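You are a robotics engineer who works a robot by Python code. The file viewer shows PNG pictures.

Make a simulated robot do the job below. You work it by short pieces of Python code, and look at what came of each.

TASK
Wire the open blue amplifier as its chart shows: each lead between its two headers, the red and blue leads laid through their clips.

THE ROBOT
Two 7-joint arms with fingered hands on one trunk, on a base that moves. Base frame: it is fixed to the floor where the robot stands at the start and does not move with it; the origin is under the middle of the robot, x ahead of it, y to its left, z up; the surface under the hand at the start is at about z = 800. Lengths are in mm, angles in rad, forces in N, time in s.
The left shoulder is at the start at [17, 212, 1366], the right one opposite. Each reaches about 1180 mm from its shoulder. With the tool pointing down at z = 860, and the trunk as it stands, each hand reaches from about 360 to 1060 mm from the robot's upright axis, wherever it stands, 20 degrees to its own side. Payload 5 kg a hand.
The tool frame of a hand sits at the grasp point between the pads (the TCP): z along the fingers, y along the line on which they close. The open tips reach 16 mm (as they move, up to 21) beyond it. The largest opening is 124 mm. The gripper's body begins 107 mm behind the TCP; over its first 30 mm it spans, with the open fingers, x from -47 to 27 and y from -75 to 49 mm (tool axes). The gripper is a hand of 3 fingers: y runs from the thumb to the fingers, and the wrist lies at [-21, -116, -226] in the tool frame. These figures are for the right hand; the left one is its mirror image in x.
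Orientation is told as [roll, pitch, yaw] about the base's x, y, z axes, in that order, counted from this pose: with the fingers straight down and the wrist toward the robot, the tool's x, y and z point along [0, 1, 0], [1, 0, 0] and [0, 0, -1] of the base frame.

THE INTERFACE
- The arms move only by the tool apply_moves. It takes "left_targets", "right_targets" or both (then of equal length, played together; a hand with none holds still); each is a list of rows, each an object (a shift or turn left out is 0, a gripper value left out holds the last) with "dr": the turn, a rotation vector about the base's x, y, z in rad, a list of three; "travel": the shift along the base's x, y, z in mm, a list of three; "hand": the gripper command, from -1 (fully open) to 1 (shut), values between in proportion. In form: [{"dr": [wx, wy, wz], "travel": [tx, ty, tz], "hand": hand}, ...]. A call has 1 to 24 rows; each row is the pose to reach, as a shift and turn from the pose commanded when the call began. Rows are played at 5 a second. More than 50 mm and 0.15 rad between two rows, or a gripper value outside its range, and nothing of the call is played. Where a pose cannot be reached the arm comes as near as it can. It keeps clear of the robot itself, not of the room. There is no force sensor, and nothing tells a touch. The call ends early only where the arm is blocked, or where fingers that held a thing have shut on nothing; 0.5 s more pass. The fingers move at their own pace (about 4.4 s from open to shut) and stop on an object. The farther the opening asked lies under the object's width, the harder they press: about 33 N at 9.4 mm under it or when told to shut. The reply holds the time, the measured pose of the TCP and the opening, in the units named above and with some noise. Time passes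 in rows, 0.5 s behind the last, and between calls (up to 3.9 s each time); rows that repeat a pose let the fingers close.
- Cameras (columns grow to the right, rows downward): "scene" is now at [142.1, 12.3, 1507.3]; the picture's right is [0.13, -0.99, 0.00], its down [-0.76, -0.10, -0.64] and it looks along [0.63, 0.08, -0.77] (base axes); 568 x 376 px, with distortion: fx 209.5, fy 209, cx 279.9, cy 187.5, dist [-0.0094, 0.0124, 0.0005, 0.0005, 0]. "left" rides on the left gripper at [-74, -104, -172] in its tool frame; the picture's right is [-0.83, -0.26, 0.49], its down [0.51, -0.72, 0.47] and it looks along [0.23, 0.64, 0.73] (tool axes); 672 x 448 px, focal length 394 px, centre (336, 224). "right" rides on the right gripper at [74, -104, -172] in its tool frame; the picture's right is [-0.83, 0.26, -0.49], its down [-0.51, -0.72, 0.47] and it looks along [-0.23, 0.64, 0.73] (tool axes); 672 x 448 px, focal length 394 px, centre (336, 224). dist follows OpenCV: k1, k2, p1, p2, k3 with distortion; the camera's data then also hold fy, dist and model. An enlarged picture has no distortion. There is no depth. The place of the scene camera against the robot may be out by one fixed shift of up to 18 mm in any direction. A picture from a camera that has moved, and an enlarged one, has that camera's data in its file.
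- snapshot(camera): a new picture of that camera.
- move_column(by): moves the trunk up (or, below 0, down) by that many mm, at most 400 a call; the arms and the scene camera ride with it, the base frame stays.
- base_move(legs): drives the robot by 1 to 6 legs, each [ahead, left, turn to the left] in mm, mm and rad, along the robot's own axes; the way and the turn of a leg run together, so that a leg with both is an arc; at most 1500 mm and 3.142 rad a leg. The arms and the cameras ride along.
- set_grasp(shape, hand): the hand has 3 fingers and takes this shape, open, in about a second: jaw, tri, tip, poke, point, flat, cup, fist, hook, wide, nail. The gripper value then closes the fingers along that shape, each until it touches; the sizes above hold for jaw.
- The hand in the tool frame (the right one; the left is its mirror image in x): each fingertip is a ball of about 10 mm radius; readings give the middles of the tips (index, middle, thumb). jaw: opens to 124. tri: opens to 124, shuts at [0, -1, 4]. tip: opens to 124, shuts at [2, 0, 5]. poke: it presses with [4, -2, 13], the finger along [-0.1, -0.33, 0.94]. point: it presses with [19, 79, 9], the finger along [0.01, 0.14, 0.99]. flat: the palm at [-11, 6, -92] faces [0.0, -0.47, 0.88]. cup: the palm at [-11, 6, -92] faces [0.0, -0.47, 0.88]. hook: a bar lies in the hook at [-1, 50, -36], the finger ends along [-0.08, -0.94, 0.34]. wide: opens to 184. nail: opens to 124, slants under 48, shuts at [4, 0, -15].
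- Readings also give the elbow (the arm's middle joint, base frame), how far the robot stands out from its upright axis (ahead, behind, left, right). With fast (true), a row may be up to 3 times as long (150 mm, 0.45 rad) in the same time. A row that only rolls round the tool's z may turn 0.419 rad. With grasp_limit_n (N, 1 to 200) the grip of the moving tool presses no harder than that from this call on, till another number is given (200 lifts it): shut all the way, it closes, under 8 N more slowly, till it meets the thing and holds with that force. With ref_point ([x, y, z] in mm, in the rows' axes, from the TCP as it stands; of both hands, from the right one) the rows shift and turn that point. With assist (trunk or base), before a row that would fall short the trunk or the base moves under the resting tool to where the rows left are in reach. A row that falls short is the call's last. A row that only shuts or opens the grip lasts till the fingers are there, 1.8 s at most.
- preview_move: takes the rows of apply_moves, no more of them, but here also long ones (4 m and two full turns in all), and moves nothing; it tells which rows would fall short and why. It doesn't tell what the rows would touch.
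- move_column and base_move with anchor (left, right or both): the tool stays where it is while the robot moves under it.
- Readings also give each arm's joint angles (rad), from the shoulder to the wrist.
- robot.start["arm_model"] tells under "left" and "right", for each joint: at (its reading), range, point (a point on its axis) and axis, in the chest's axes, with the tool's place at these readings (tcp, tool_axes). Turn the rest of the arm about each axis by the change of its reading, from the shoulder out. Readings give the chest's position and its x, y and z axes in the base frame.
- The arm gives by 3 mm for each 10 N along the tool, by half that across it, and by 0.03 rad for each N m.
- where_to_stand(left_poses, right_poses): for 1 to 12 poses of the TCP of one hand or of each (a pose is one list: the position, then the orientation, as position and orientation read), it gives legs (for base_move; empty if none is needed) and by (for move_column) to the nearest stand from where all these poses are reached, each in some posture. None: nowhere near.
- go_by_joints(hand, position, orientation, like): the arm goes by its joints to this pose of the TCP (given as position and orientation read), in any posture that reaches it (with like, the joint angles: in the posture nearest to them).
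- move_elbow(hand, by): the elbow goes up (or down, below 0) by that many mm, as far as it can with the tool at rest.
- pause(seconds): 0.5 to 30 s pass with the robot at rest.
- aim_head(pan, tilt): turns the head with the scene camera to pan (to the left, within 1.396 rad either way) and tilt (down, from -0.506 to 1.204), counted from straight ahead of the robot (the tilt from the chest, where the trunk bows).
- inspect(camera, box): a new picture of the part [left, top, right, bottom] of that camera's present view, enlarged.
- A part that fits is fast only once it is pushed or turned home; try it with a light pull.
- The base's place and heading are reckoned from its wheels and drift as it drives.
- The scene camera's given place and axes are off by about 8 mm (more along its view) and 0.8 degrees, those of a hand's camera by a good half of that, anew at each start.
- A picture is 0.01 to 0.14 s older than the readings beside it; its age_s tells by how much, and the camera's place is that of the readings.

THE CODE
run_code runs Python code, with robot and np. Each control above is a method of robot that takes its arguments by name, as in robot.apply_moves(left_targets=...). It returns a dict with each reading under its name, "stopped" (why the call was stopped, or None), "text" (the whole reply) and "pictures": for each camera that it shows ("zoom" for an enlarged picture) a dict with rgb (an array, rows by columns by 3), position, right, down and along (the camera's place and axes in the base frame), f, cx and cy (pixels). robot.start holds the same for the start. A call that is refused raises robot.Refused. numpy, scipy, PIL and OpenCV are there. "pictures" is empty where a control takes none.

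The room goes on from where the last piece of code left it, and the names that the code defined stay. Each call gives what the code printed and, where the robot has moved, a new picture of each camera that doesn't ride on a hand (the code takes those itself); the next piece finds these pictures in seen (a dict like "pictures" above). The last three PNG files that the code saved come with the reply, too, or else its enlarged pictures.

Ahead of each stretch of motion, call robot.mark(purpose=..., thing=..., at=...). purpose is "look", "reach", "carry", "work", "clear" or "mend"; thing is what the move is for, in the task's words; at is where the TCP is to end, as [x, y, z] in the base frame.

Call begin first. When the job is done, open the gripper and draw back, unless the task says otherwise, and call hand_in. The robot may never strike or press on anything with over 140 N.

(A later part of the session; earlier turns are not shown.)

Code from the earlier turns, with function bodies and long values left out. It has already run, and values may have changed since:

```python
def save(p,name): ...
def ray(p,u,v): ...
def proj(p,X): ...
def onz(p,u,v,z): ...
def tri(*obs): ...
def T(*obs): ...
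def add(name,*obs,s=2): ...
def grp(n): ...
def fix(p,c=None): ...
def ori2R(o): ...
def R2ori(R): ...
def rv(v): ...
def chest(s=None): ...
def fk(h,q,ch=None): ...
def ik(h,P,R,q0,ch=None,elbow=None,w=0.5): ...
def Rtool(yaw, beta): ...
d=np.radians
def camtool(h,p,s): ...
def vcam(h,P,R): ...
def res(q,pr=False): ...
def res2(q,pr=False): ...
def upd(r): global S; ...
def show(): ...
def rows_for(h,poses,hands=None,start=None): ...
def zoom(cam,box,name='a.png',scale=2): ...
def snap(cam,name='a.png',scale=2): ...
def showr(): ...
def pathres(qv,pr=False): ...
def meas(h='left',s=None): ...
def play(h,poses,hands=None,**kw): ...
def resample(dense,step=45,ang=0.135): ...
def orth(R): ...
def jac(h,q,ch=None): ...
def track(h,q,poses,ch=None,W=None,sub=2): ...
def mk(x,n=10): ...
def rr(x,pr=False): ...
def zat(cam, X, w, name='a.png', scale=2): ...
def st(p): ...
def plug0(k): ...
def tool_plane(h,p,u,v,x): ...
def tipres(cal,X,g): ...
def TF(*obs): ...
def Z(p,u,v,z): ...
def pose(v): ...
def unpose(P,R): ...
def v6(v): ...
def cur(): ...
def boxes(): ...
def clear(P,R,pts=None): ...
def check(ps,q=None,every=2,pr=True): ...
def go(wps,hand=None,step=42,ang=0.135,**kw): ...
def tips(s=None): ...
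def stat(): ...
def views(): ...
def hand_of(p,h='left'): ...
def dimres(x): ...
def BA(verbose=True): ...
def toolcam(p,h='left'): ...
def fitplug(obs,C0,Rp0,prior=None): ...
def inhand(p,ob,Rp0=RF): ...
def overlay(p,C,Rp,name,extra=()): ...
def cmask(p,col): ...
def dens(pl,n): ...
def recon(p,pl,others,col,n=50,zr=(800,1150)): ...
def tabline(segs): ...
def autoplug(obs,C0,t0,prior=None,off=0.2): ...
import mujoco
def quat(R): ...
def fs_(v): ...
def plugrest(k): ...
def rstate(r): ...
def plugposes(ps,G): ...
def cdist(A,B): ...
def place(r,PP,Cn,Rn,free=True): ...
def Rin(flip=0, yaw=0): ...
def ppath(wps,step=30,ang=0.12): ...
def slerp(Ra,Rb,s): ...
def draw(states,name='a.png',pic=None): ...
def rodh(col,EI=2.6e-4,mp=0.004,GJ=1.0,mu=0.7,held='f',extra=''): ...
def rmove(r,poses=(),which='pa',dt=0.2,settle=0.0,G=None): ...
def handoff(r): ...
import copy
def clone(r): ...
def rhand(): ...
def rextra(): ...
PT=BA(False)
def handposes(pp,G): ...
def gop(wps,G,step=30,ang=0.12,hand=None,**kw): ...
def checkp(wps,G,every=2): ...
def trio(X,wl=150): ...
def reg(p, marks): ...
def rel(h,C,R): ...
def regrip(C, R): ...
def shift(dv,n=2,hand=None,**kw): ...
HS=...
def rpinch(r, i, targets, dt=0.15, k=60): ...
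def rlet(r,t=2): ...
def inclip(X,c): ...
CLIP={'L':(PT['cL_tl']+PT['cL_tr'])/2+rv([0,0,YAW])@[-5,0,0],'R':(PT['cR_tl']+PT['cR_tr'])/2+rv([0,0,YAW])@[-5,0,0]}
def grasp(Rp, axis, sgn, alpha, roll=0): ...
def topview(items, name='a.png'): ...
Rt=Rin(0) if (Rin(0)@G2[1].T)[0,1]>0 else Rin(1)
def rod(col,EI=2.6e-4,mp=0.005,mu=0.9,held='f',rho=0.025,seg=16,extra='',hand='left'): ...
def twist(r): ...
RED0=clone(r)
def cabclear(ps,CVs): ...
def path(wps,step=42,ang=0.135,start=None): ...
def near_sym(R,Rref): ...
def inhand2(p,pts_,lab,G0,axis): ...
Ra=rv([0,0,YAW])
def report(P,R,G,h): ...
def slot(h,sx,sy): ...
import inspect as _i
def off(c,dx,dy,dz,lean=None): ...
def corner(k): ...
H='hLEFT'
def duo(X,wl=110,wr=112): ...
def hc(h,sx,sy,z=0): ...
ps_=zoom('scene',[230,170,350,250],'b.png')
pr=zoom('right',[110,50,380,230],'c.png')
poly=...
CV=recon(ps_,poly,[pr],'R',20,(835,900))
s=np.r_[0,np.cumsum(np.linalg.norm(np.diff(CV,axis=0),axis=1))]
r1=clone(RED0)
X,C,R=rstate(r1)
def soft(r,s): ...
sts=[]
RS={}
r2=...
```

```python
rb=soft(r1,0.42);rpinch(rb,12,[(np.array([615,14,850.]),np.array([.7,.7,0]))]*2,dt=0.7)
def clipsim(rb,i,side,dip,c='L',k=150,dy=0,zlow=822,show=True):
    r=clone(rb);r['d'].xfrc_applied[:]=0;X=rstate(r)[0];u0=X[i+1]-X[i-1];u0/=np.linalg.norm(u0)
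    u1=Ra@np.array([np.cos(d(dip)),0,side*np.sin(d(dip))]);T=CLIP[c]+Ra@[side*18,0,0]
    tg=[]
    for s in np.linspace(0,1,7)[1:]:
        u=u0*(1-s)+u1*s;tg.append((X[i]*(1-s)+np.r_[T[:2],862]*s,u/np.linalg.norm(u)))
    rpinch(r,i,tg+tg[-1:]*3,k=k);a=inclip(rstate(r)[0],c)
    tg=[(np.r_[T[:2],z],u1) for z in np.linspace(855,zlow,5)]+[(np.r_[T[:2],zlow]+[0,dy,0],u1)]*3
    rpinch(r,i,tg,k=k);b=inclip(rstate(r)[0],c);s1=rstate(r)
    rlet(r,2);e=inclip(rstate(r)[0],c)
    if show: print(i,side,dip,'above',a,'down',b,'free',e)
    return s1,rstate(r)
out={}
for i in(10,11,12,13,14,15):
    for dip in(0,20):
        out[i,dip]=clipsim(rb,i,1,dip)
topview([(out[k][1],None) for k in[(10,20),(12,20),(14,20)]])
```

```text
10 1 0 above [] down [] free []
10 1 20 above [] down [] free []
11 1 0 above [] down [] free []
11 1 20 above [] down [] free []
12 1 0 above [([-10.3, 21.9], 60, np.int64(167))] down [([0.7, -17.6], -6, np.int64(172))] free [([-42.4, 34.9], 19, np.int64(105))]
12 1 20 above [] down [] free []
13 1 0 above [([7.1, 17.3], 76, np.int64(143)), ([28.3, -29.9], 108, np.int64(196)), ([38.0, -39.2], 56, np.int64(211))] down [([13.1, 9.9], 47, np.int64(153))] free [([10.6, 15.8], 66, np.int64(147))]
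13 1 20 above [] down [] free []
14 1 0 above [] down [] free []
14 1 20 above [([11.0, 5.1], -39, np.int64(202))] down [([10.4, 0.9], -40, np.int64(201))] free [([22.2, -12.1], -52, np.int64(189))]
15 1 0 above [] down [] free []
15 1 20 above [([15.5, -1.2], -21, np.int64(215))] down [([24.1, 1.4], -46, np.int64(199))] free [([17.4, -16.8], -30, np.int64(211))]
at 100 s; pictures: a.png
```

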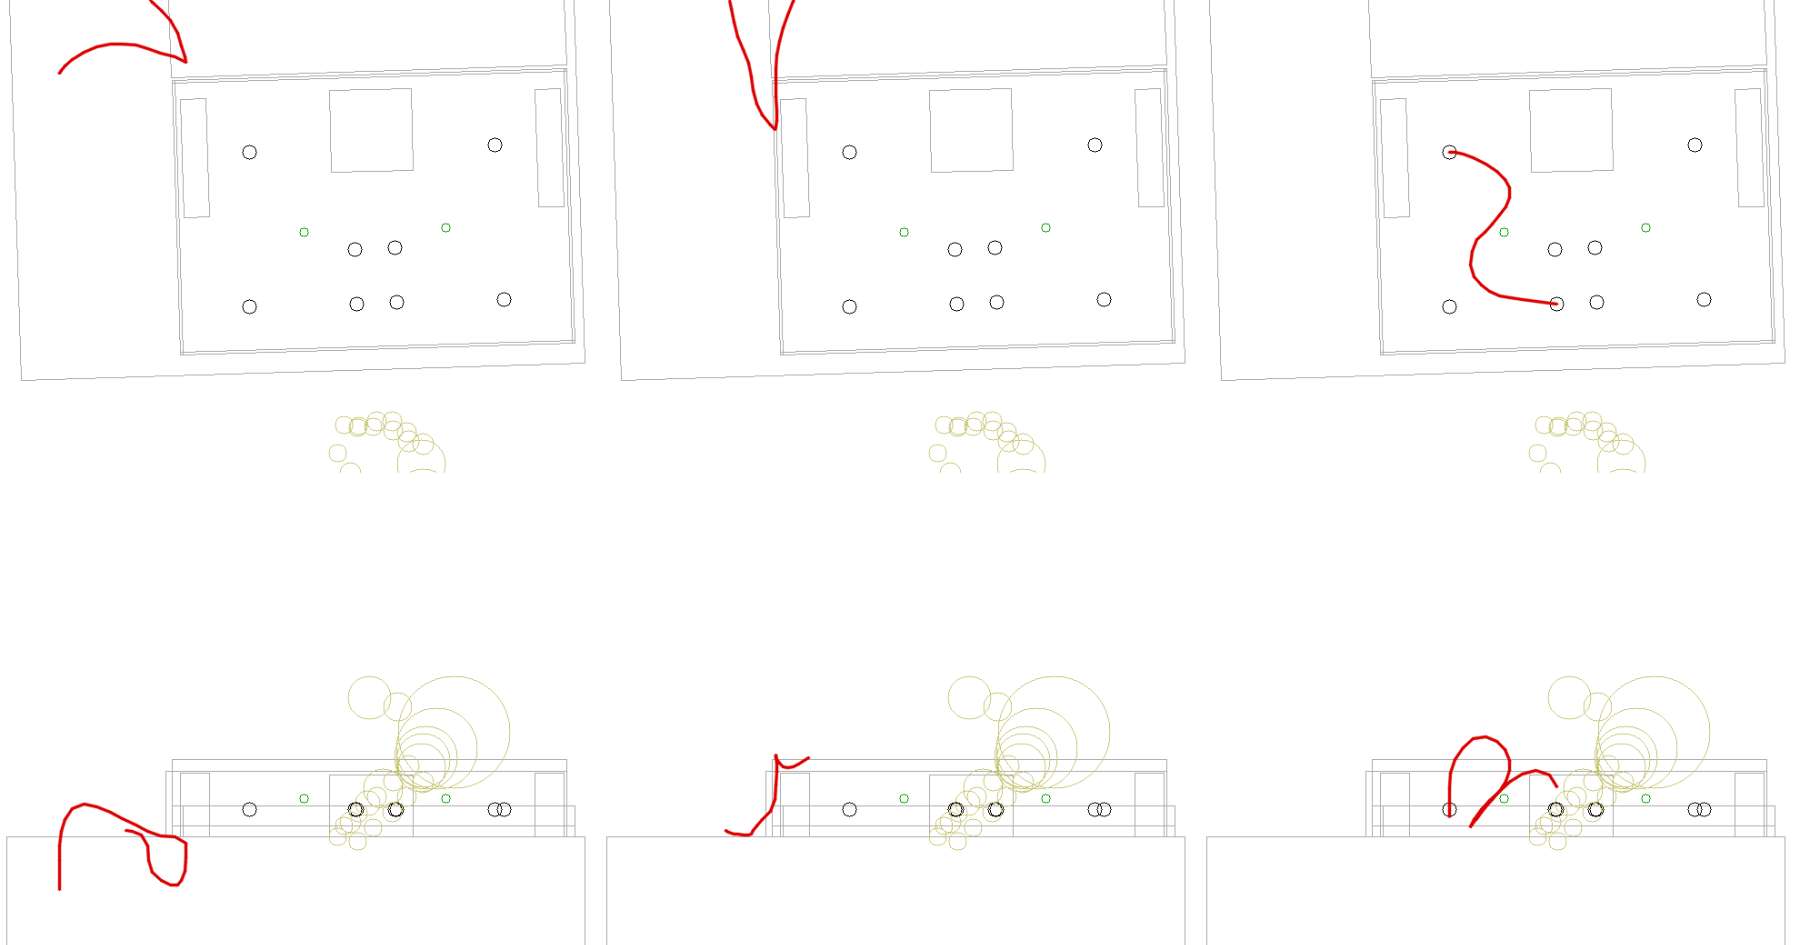

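```python
def rpinch(r,i,targets,dt=0.15,k=60):
    m,D=r['m'],r['d'];b=[m.body(f's{i-1}').id,m.body(f's{i}').id];c0=np.array([D.xipos[j].copy() for j in b]);hl=np.linalg.norm(c0[1]-c0[0])/2
    h=0.0005;m.opt.timestep=h;prev=c0.copy()
    for X,u in targets:
        c1=np.array([X/1000-u*hl,X/1000+u*hl]);n=int(dt/h)
        for s in range(n):
            mujoco.mj_step1(m,D);c=c0+(c1-c0)*(s+1)/n;now=D.xipos[b].copy()
            D.xfrc_applied[b,:3]=k*(c-now)-0.1*(now-prev)/h;prev=now
            mujoco.mj_step2(m,D)
        c0=c1
    m.opt.timestep=0.001
import time;t0=time.time()
out={}
for i in(10,11,12,13,14,15):
    for dip in(0,20):
        out[i,dip]=clipsim(rb,i,1,dip)
print(time.time()-t0)
topview([(out[k][1],None) for k in[(10,20),(12,20),(14,20)]])
```

```text
10 1 0 above [([0.7, 24.9], 6, np.int64(140))] down [([0.0, -13.3], 13, np.int64(139))] free [([-8.2, 3.3], 15, np.int64(125))]
10 1 20 above [([1.5, 18.9], -1, np.int64(140))] down [([0.2, -20.1], 8, np.int64(140))] free [([-8.0, 2.9], 15, np.int64(125))]
11 1 0 above [([1.8, 24.4], -4, np.int64(156))] down [([0.9, -14.9], 1, np.int64(156))] free [([-8.0, 3.4], 14, np.int64(126))]
11 1 20 above [([2.7, 18.2], -10, np.int64(156))] down [([1.8, -21.1], -5, np.int64(156))] free [([-7.8, 2.5], 15, np.int64(127))]
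12 1 0 above [([2.5, 20.4], -11, np.int64(173))] down [([3.0, -18.8], -10, np.int64(172))] free [([-8.0, 3.4], 13, np.int64(126))]
12 1 20 above [([2.9, 15.0], -15, np.int64(171))] down [([2.7, -24.5], -11, np.int64(172))] free [([5.3, -24.9], -28, np.int64(170))]
13 1 0 above [([3.7, 19.4], -15, np.int64(188))] down [([0.6, -11.5], -18, np.int64(187))] free [([0.9, -10.9], -32, np.int64(179))]
13 1 20 above [([3.3, 12.2], -13, np.int64(187))] down [([3.7, -24.4], -21, np.int64(188))] free [([2.5, -24.4], -38, np.int64(188))]
14 1 0 above [([3.7, 20.9], -18, np.int64(204))] down [([-0.1, -12.1], -11, np.int64(203))] free [([-0.7, -11.8], -25, np.int64(200))]
14 1 20 above [([3.8, 14.1], -18, np.int64(203))] down [([2.7, -23.7], -16, np.int64(204))] free [([0.8, -21.6], -30, np.int64(205))]
15 1 0 above [([3.7, 20.1], -21, np.int64(220))] down [([0.2, -15.0], -3, np.int64(220))] free [([-0.5, -21.4], -30, np.int64(205))]
15 1 20 above [([3.7, 13.7], -24, np.int64(219))] down [([3.1, -24.9], -17, np.int64(219))] free [([3.1, -16.7], -27, np.int64(221))]
15.981062412261963
at 100 s; pictures: a.png
```

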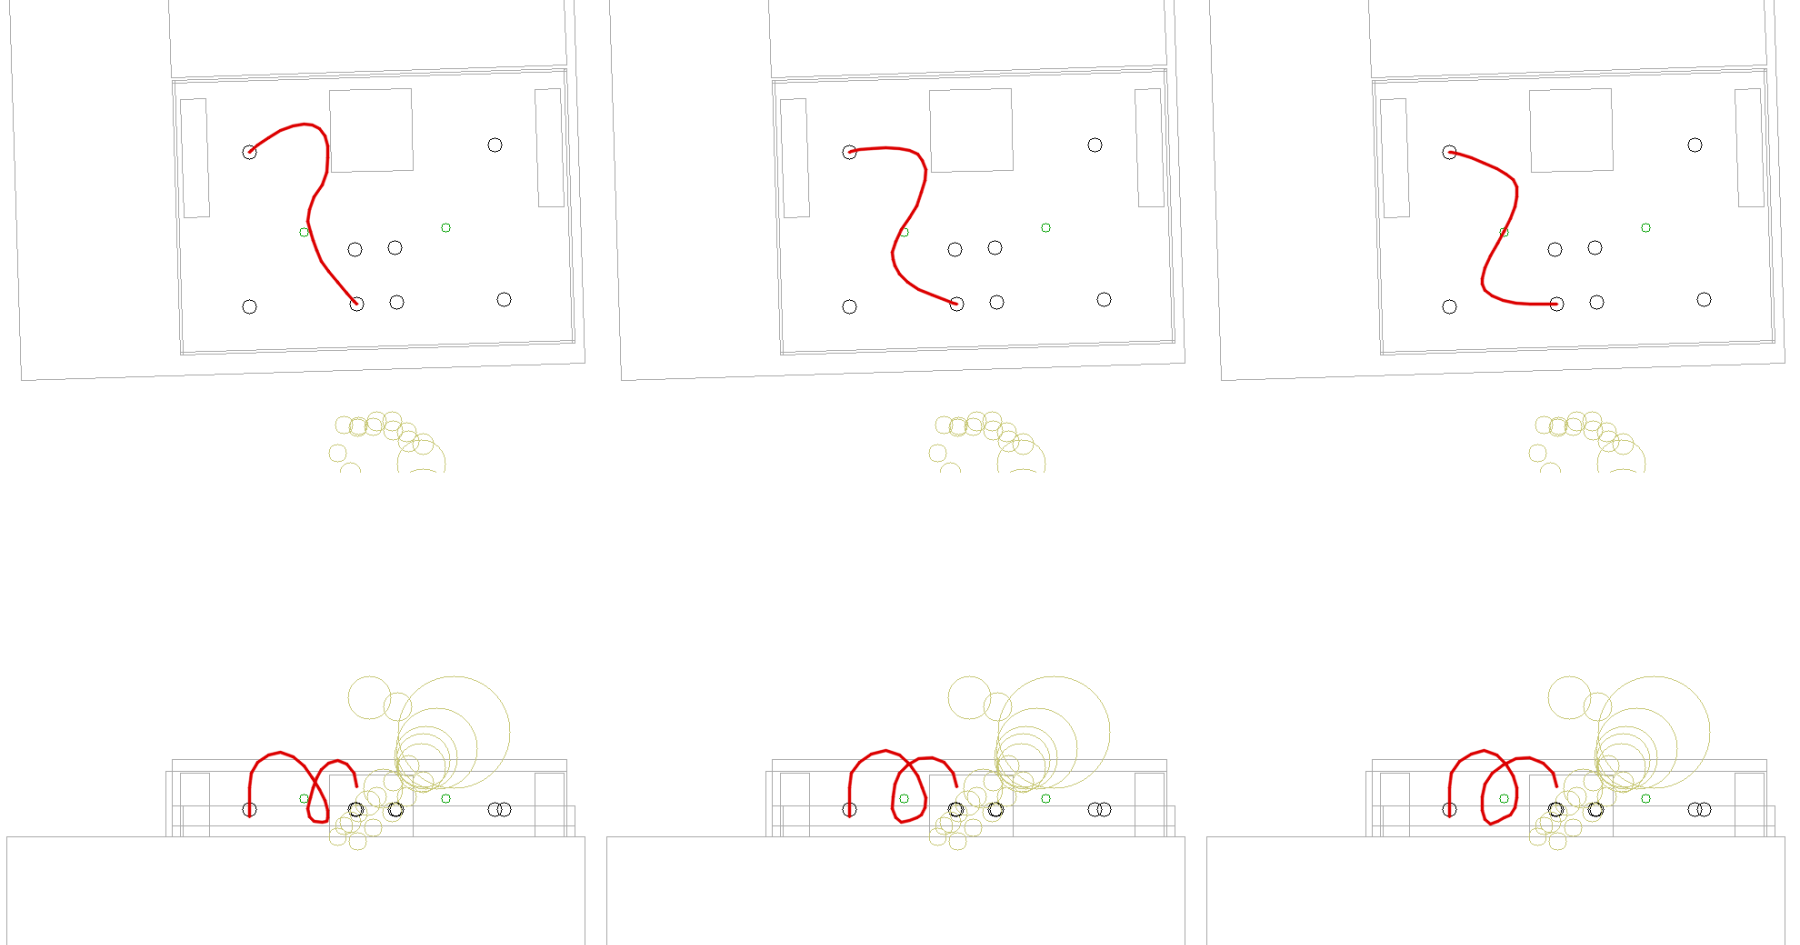

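```python
CVR=np.vstack([[566,-133,855],CV[1:17],[(642,39,852),(660,48,862),(680,52,877),(700,45,890),(718,25,895),(728,3,890),(732,-11,872),(732,-14,858)]])
print(np.linalg.norm(np.diff(CVR,axis=0),axis=1).sum())
draw([(CVR,PT[H]+[0,0,10],Rt)],'a.png',pr)
W=[[733,-40,858,1.72,54,-3],[705,-48,893,-10,42,-2],[655,-10,905,-32,12,0],[629,27,884,-46,-10,0]]
ps=path(W);q=check(ps,every=1);print(cabclear(ps,[CVR]))
ps2=path([[627,27,848,-46,-10,0],[635,0,860,-55,-5,0],[663,-73,862,-82,10,0],[663,-73,820,-82,10,0]],start=W[-1]);check(ps2,q,every=1)
```

```text
383.0084614144751
0 [730 -43 868   1  52  -3] [ 1.29 -0.14 -1.79  1.26  0.32 -2.01  1.07] [ 541  211 1152] err 0.0 [(23, 'trafo', 2), (36, 'wallB', 2)]
1 [716 -47 885  -5  47  -2] [ 1.31 -0.06 -1.76  1.44  0.32 -1.98  1.09] [ 551  246 1159] err 0.0 [(39, 'trafo', 2), (59, 'wallB', 2)]
2 [703 -48 894 -11  41  -2] [ 1.32  0.01 -1.74  1.58  0.32 -1.92  1.11] [ 556  281 1162] err 0.0 [(45, 'trafo', 1), (68, 'sinkL', 5)]
3 [692 -44 898 -16  35  -1] [ 1.32  0.09 -1.72  1.71  0.32 -1.84  1.11] [ 557  319 1162] err 0.0 [(51, 'trafo', 1), (64, 'sinkL', 5)]
4 [681 -36 901 -20  29  -1] [ 1.31  0.18 -1.69  1.82  0.33 -1.74  1.11] [ 554  361 1161] err 0.0 [(57, 'sinkL', 5), (60, 'trafo', 1)]
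5 [670 -26 904 -25  22   0] [ 1.3   0.27 -1.66  1.91  0.36 -1.62  1.1 ] [ 546  404 1161] err 0.0 [(49, 'sinkL', 5), (71, 'trafo', 1)]
6 [661 -16 905 -29  16   0] [ 1.29  0.36 -1.63  1.98  0.4  -1.48  1.07] [ 535  447 1162] err 0.0 [(43, 'sinkL', 5), (83, 'trafo', 1)]
7 [652  -6 905 -34  10   0] [ 1.28  0.45 -1.61  2.02  0.45 -1.33  1.03] [ 521  486 1164] err 0.0 [(40, 'sinkL', 5), (82, 'wallL', 5)]
8 [643   4 901 -38   3   0] [ 1.27  0.53 -1.59  2.04  0.53 -1.17  0.97] [ 504  521 1166] err 0.0 [(37, 'sinkL', 5), (71, 'wallL', 5)]
9 [636  15 893 -42  -3   0] [ 1.26  0.6  -1.58  2.03  0.64 -1.    0.88] [ 488  551 1170] err 0.0 [(28, 'sinkL', 0), (59, 'wallL', 5)]
10 [629  27 884 -46 -10   0] [ 1.26  0.66 -1.59  2.    0.8  -0.83  0.75] [ 476  575 1177] err 0.0 [(19, 'sinkL', 0), (45, 'wallL', 5)]
[(23, 0), (29, 0), (35, 0), (39, 0), (41, 0), (44, 0), (48, 0), (47, 5), (39, 5), (31, 5), (25, 5)]
0 [627  26 849 -46 -10   0] [ 1.22  0.64 -1.61  1.95  0.75 -0.79  0.75] [ 470  569 1160] err 0.0 [(11, 'sinkL', 12), (16, 'wallL', 5)]
1 [633   8 858 -52  -6   0] [ 1.27  0.59 -1.64  1.93  0.8  -0.8   0.65] [ 491  549 1173] err 0.0 [(30, 'sinkL', 11), (35, 'wallL', 5)]
2 [638 -10 860 -58  -3   0] [ 1.31  0.54 -1.67  1.9   0.83 -0.79  0.55] [ 509  529 1183] err 0.0 [(29, 'sinkL', 5), (39, 'floor', 5)]
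3 [644 -26 861 -64   0   0] [ 1.35  0.5  -1.71  1.87  0.86 -0.77  0.44] [ 523  509 1192] err 0.0 [(31, 'sinkL', 6), (40, 'floor', 0)]
4 [651 -43 861 -71   4   0] [ 1.38  0.46 -1.74  1.84  0.89 -0.75  0.34] [ 536  490 1201] err 0.0 [(38, 'sinkL', 6), (40, 'floor', 0)]
5 [657 -59 862 -77   7   0] [ 1.41  0.42 -1.77  1.81  0.91 -0.72  0.23] [ 547  473 1210] err 0.0 [(41, 'floor', 0), (44, 'trafo', 1)]
6 [663 -73 858 -82  10   0] [ 1.43  0.38 -1.8   1.77  0.94 -0.68  0.14] [ 554  457 1216] err 0.0 [(37, 'floor', 0), (37, 'trafo', 0)]
7 [663 -73 820 -82  10   0] [ 1.38  0.37 -1.81  1.72  0.9  -0.64  0.12] [ 548  450 1194] err 0.0 [(-1, 'floor', 0), (11, 'table', 0)]
at 100 s; pictures: a.png
```

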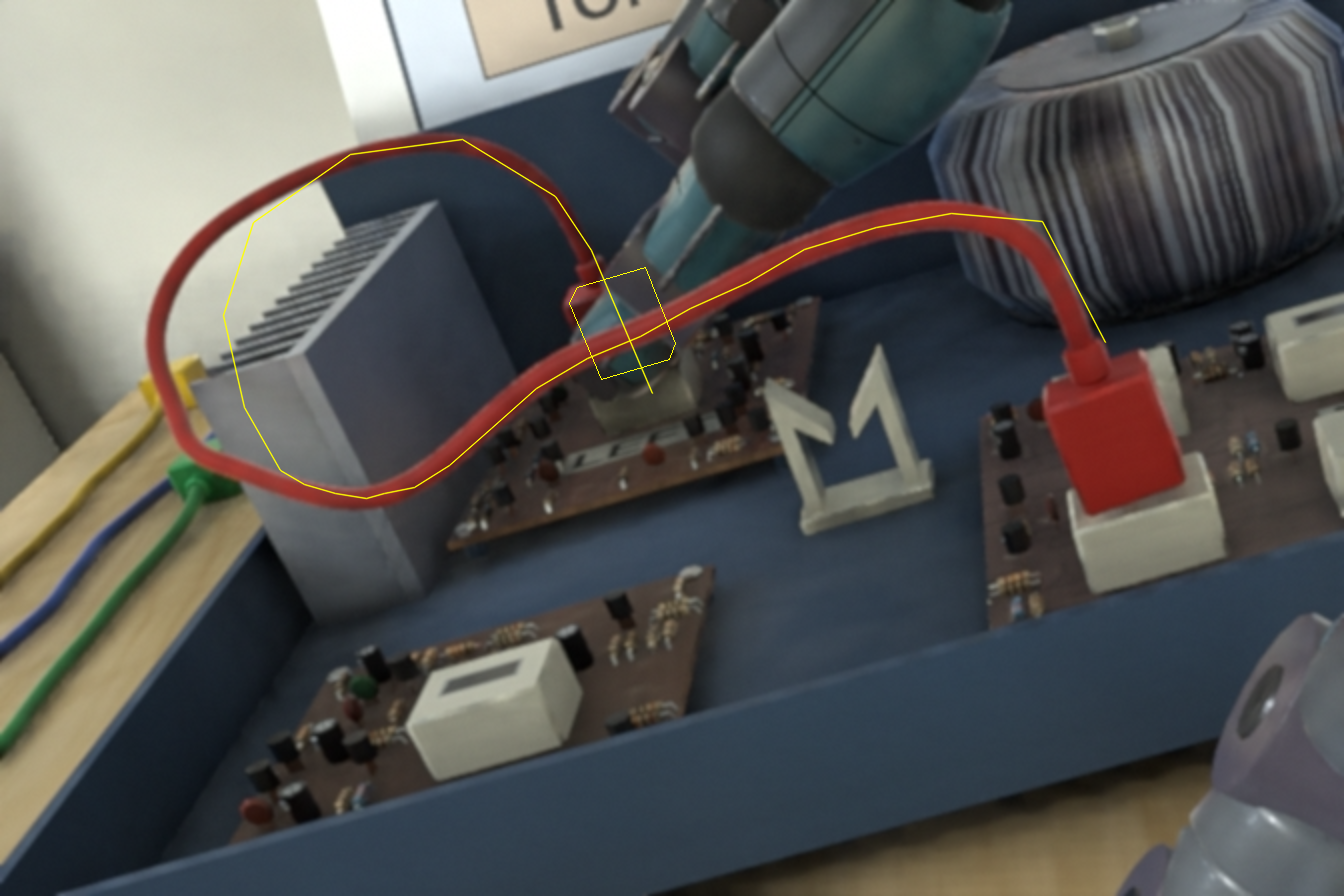

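```python
print({k:(np.round(lo),np.round(hi)) for k,(lo,hi) in boxes()[1].items()},boxes()[0])
c0=cur().copy();c1=off(c0,0,0.3,-5)
robot.mark(purpose='clear',thing='red lead plug',at=list(pose(W[0])[0]))
r=play('left',[pose(c1),pose(c1)],[None,0.45]);stat()
pl,pr=duo(PT[H]+np.array([0,0,8]),140)
```

```text
{'table': (array([-243, -362, -300]), array([297., 258., -30.])), 'floor': (array([-221, -352,  -30]), array([ 81,  82, -18])), 'wallL': (array([-221,   79,  -30]), array([81, 82,  4])), 'wallF': (array([-221, -352,  -30]), array([-218,   82,    4])), 'wallR': (array([-221, -352,  -30]), array([  81, -349,    4])), 'wallB': (array([  78, -352,  -30]), array([81, 82, 55])), 'sinkL': (array([-70,  46, -30]), array([60, 74, 40])), 'sinkR': (array([ -70, -344,  -30]), array([  60, -316,   40])), 'trafo': (array([ -25, -180,  -30]), array([ 65, -90,  38])), 'riser': (array([  85, -352,  -30]), array([297,  83,  42])), 'roomF': (array([ 300, -600, -800]), array([400, 900, 900])), 'frame': (array([ 275,  262, -800]), array([400, 380, 900])), 'roomR': (array([-900, -500, -800]), array([ 400, -378,  900]))} [732.5  -14.2  829.55]
t 101.5 None cmd [733.16 -16.09 836.55   1.72  55.    -3.  ] meas [732.56 -16.3  838.7    1.69  54.85  -3.19] w 34.0 tips [[-1.6, 27.4, 4.8], [11.5, -4.3, -60.8], [-0.2, -27.8, 2.9]] q [1.206, -0.11, -1.742, 1.22, 0.192, -2.005, 1.007] elb [522.9, 221.9, 1116.1]
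at 101 s; pictures: scene, a.png, c.png
```

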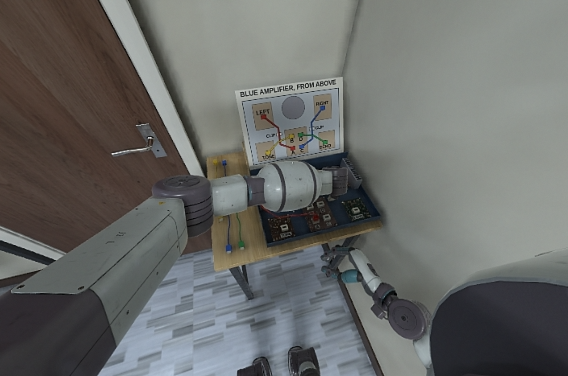

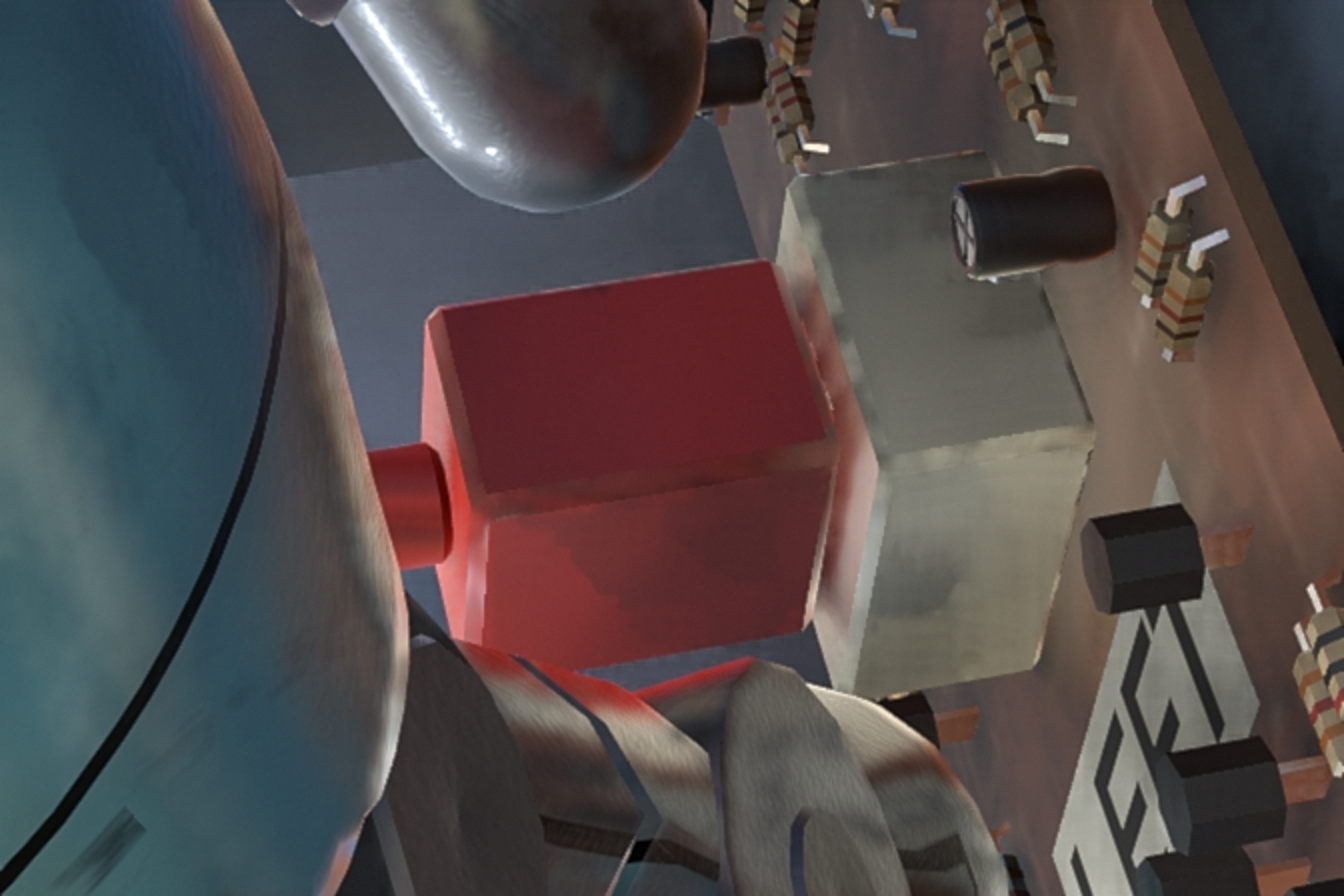

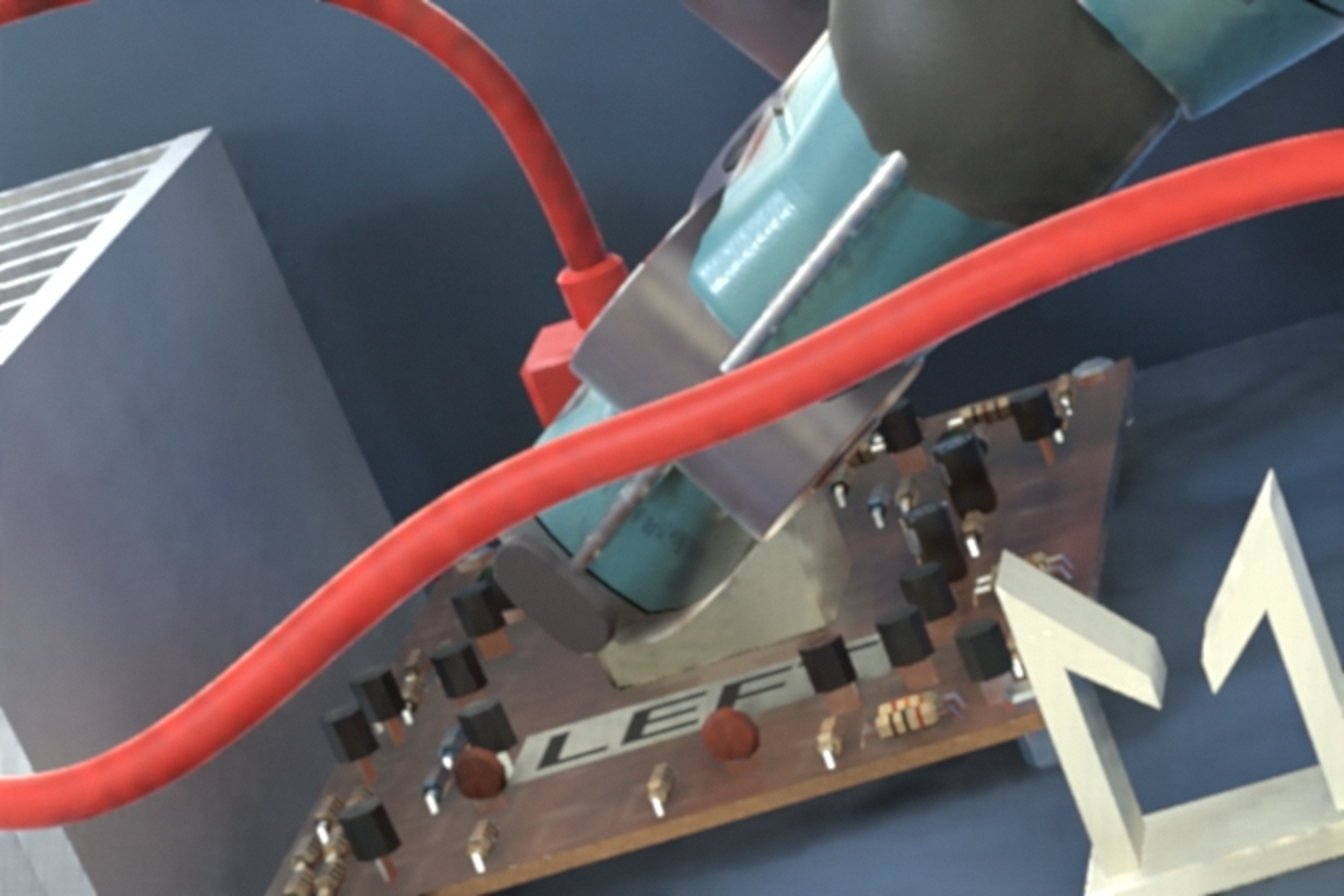

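```python
ps=path(W)
robot.mark(purpose='reach',thing='red lead',at=list(pose([627,27,848,-46,-10,0])[0]))
r=play('left',ps,[None]*5+[0.6]*(len(ps)-5));stat()
views()
pl=zat('left',np.array([627,27,855.]),250,'a.png');psn=zat('scene',np.array([627,0,855.]),90,'b.png');pr=zat('right',np.array([627,27,860.]),180,'c.png')
```

```text
t 104.9 None cmd [629.  27. 884. -46. -10.   0.] meas [628.51  27.29 884.44 -46.21 -10.03   0.17] w 26.8 tips [[-2.0, 21.0, 3.9], [13.0, -3.6, -56.4], [0.0, -23.5, 2.5]] q [1.211, 0.654, -1.525, 1.997, 0.808, -0.864, 0.705] elb [467.1, 573.4, 1160.4]
at 105 s; pictures: scene, a.png, b.png, c.png
```

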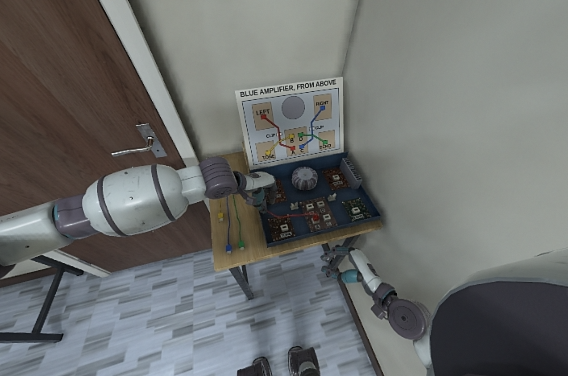

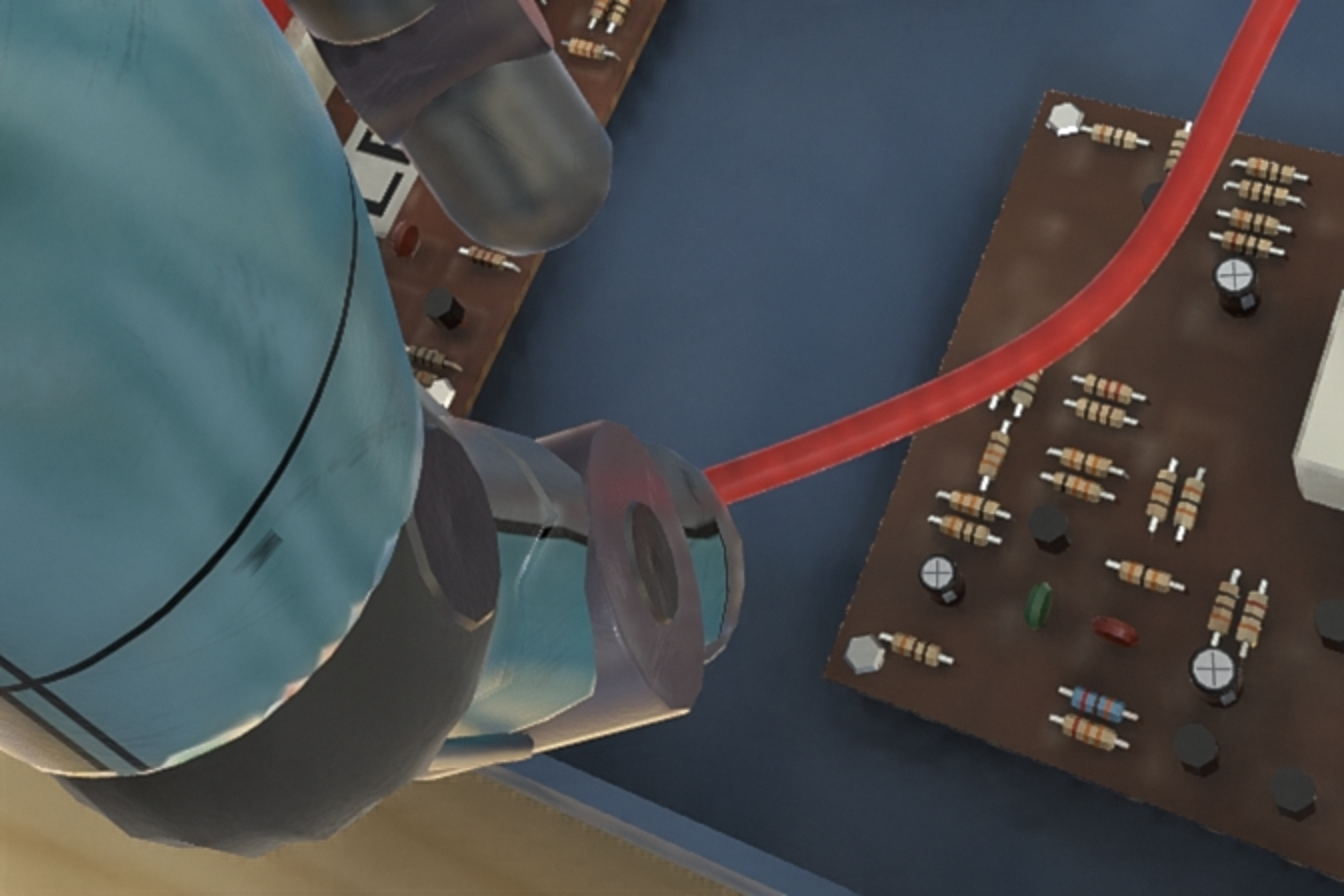

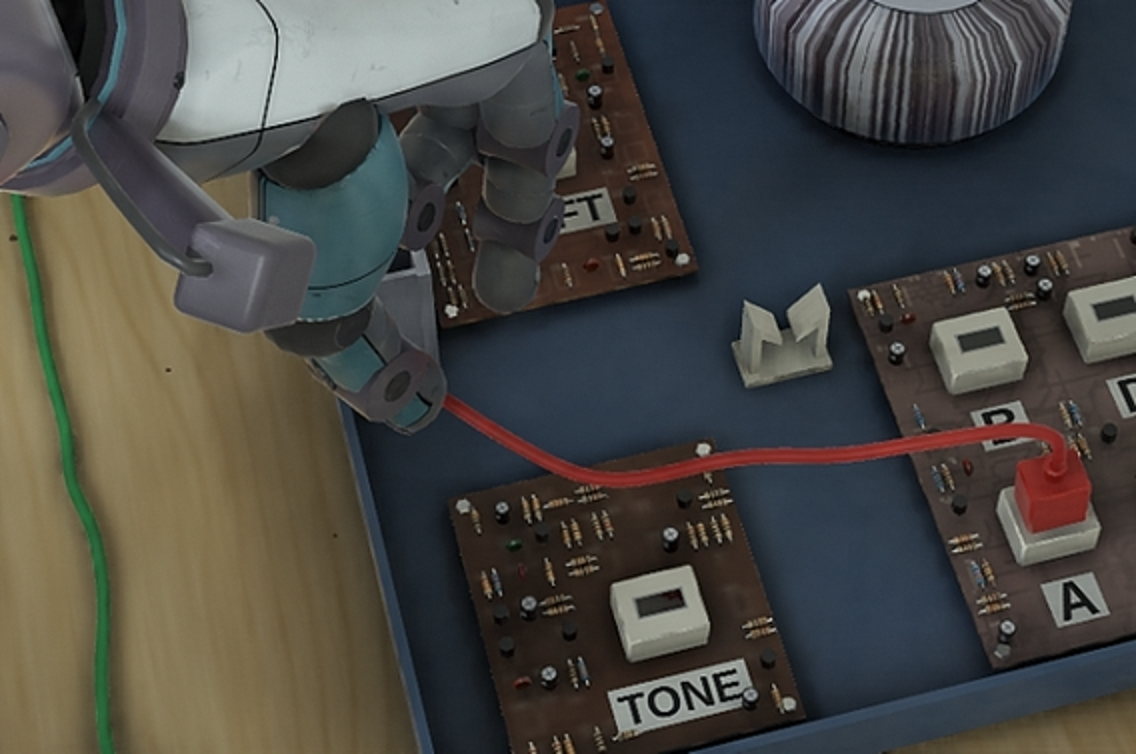

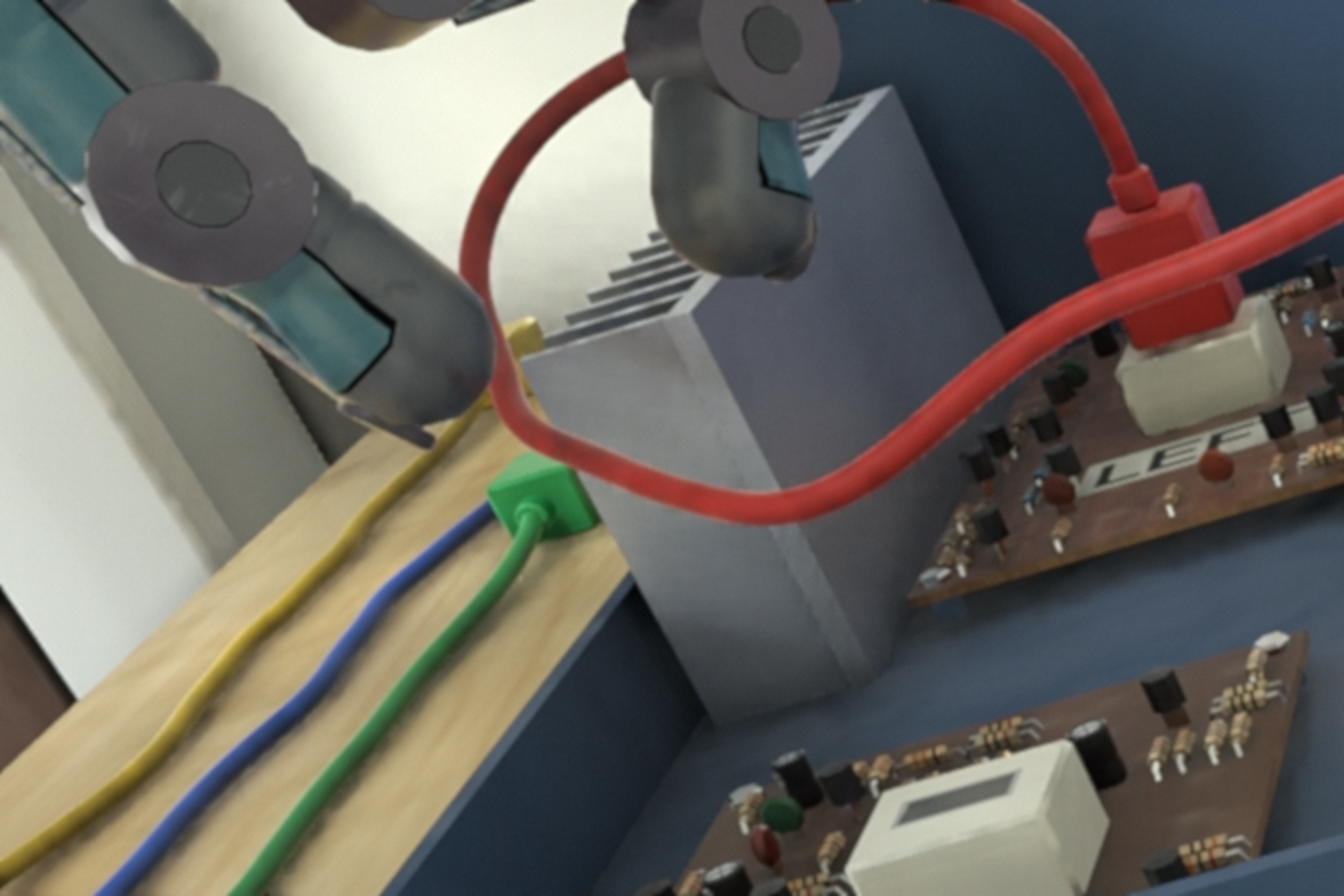

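```python
def ray(p,u): 
    a=onz(p,u[0]/2,u[1]/2,p['position'][2]-100)-p['position'];return a/np.linalg.norm(a)
def curve3(p,pl_,q,ql_,n=12,rng=(60,900)):
    # points of polyline pl_ (picture p) set in depth by polyline ql_ of picture q
    Q=dens(np.array(ql_,float),600);out=[]
    for u in dens(np.array(pl_,float),n):
        v=p['along']+p['right']*(u[0]/2-p['cx'])/p['f']+p['down']*(u[1]/2-p['cy'])/p['f']
        X=p['position']+np.arange(*rng,0.2)[:,None]*v/np.linalg.norm(v);U=proj(q,X).T*2
        dd=cKDTree(Q).query(U)[0];j=dd.argmin();out.append(np.r_[X[j],dd[j]])
    return np.array(out)
from scipy.spatial import cKDTree
qr=reg(pr,[('hTONE',(958,797))]);qs=reg(psn,[('hTONE',(659,601)),('hB',(981,340))]);ql=fix(pl)
RP=[(476,260),(490,330),(505,385),(520,420),(560,447),(620,470),(690,497),(760,508),(820,498),(880,462),(940,417),(1000,368),(1060,322),(1130,291)]
print(curve3(ql,[(715,487),(830,447),(950,395),(1040,348),(1120,282),(1180,195)],qr,RP).round(1))
print(curve3(qs,[(448,402),(500,435),(560,468),(610,479),(660,473),(720,461)],qr,RP).round(1))
tp=tips();print(tp, proj(qr,tp[[0,2]]).T*2)
```

```text
right reg [ 0.19  0.07  0.07 -0.09  0.26 -0.  ] res [0.07 0.02]
scene reg [ 0.17 -0.04 -0.    0.21  0.31 -0.43] res [ 0.58  0.55 -0.46 -0.63]
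[[616.6  32.6 864.3   0.5]
 [606.6  32.6 878.3   0.3]
 [608.5  25.8 864.    0.4]
 [605.1  21.9 862.8   0.4]
 [593.3  24.8 885.2   0.2]
 [598.3  13.9 860.8   0.3]
 [585.3  19.7 890.2   0.5]
 [591.7   5.6 859.8   0.4]
 [588.9   1.  859.8   0.4]
 [586.6  -3.8 860.1   0.4]
 [584.9  -8.8 860.7   0.8]
 [583.5 -13.7 862.5   0.8]]
[[611.7  35.2 877.4   0.2]
 [603.3  30.4 881.4   0.5]
 [609.2  23.5 861.4   0.2]
 [603.9  18.  860.3   0.1]
 [598.   12.6 860.2   0.2]
 [593.8   6.6 859.4   0.6]
 [589.8   0.1 859.3   0.6]
 [586.9  -6.9 860.    0.5]
 [584.9 -14.  862.4   0.3]
 [583.  -21.1 865.    0.7]
 [581.4 -28.1 867.7   0.6]
 [579.9 -35.1 870.7   0.6]]
[[642.4   11.51 885.14]
 [643.76  46.63 941.99]
 [613.23  45.18 886.31]] [[725.57 195.71]
 [394.67 329.88]]
at 105 s; pictures: none, as the robot has not moved
```

```python
print(curve3(ql,[(715,487),(830,447),(950,395),(1040,348)],qr,RP[3:],6).round(1))
print(curve3(qs,[(448,402),(500,435),(560,468)],qr,RP[3:],6).round(1))
go([[616.5,32,862.5,-44,-10,0]])
pl=zat('left',np.array([616,31,864.]),200,'a.png');pr=zat('right',np.array([616,31,864.]),140,'c.png')
```

```text
[[616.6  32.6 864.3   0.2]
 [610.8  28.  864.4   0.4]
 [605.8  22.9 863.3   0.4]
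 [601.3  17.2 861.2   0.3]
 [596.6  11.7 860.4   0.4]
 [592.    5.9 859.8   0.5]]
[[620.2  34.2 863.2   0.4]
 [614.4  29.  862.9   0.2]
 [609.4  23.7 861.5   0.4]
 [604.6  18.3 860.    0.4]
 [599.4  12.8 859.6   0.3]
 [594.1   7.3 859.5   0.4]]
t 105.7 None cmd [616.5  32.  862.5 -44.  -10.    0. ] meas [616.86  30.44 863.54 -44.1  -10.03   0.12] w 26.8 tips [[-2.0, 21.0, 3.9], [13.0, -3.6, -56.4], [0.0, -23.5, 2.5]] q [1.157, 0.665, -1.524, 2.007, 0.728, -0.867, 0.759] elb [456.0, 577.2, 1143.1]
at 106 s; pictures: scene, a.png, c.png
```

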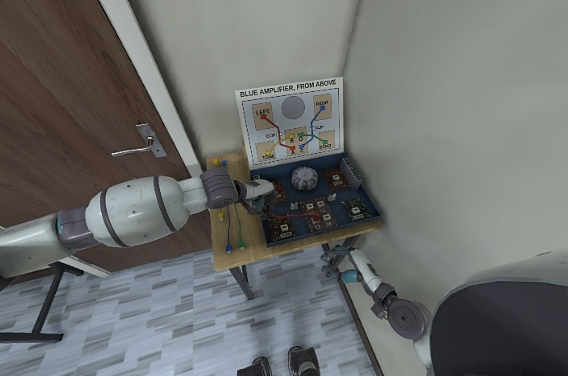

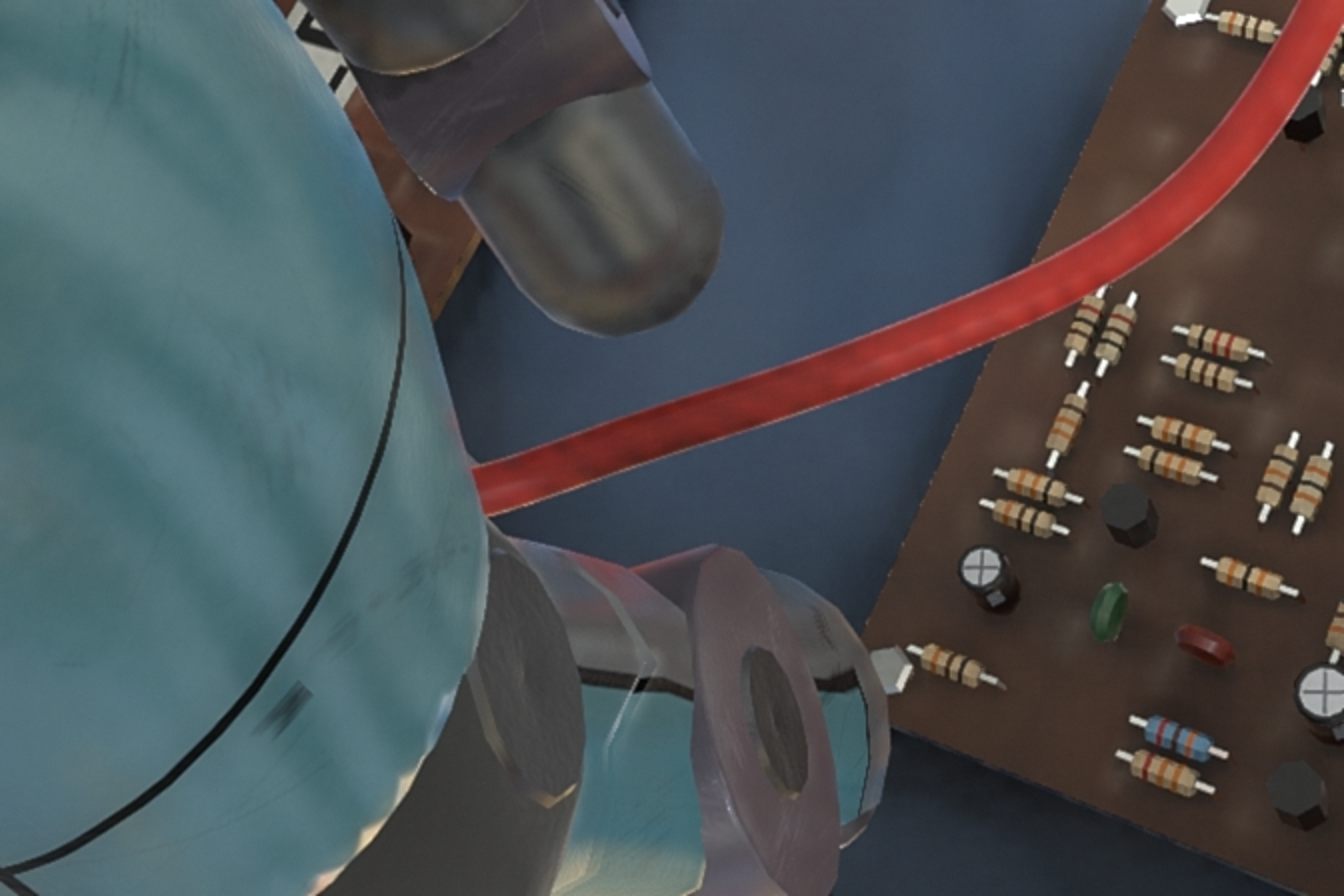

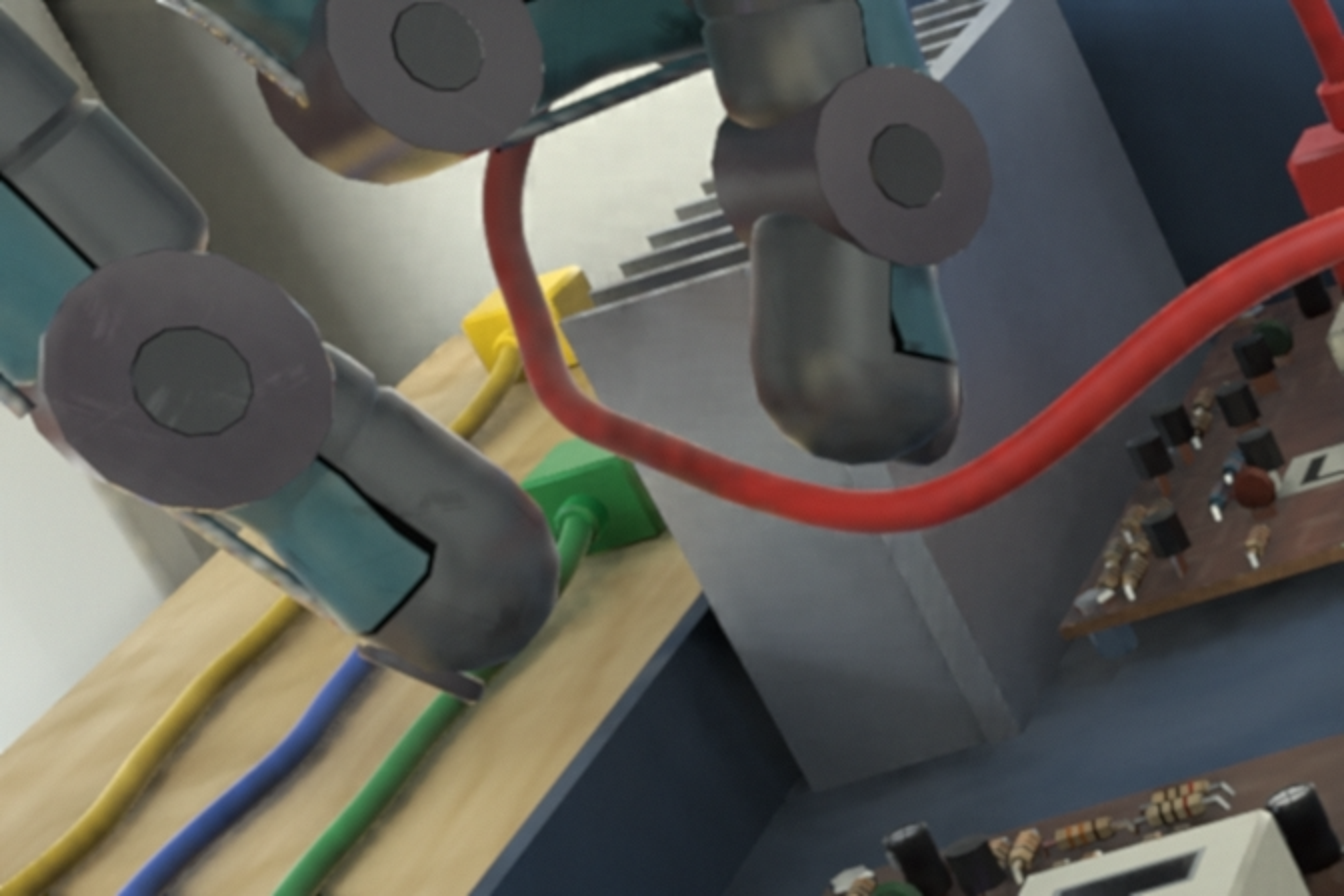

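```python
c1=off(cur(),0,0,1.5)
r=play('left',[pose(c1),pose(c1)],[0.8,1]);stat()
pl=zat('left',np.array([616,31,864.]),200,'a.png');pr=zat('right',np.array([616,31,864.]),140,'c.png')
```

```text
t 108.2 None cmd [616.5  32.  864.  -44.  -10.    0. ] meas [616.86  32.94 864.54 -44.1  -10.03   0.12] w 0.3 tips [[-2.7, 8.5, 6.1], [13.3, -5.2, -64.7], [-1.4, -9.4, 5.1]] q [1.159, 0.665, -1.522, 2.009, 0.73, -0.869, 0.759] elb [452.2, 578.7, 1146.2]
at 108 s; pictures: scene, a.png, c.png
```

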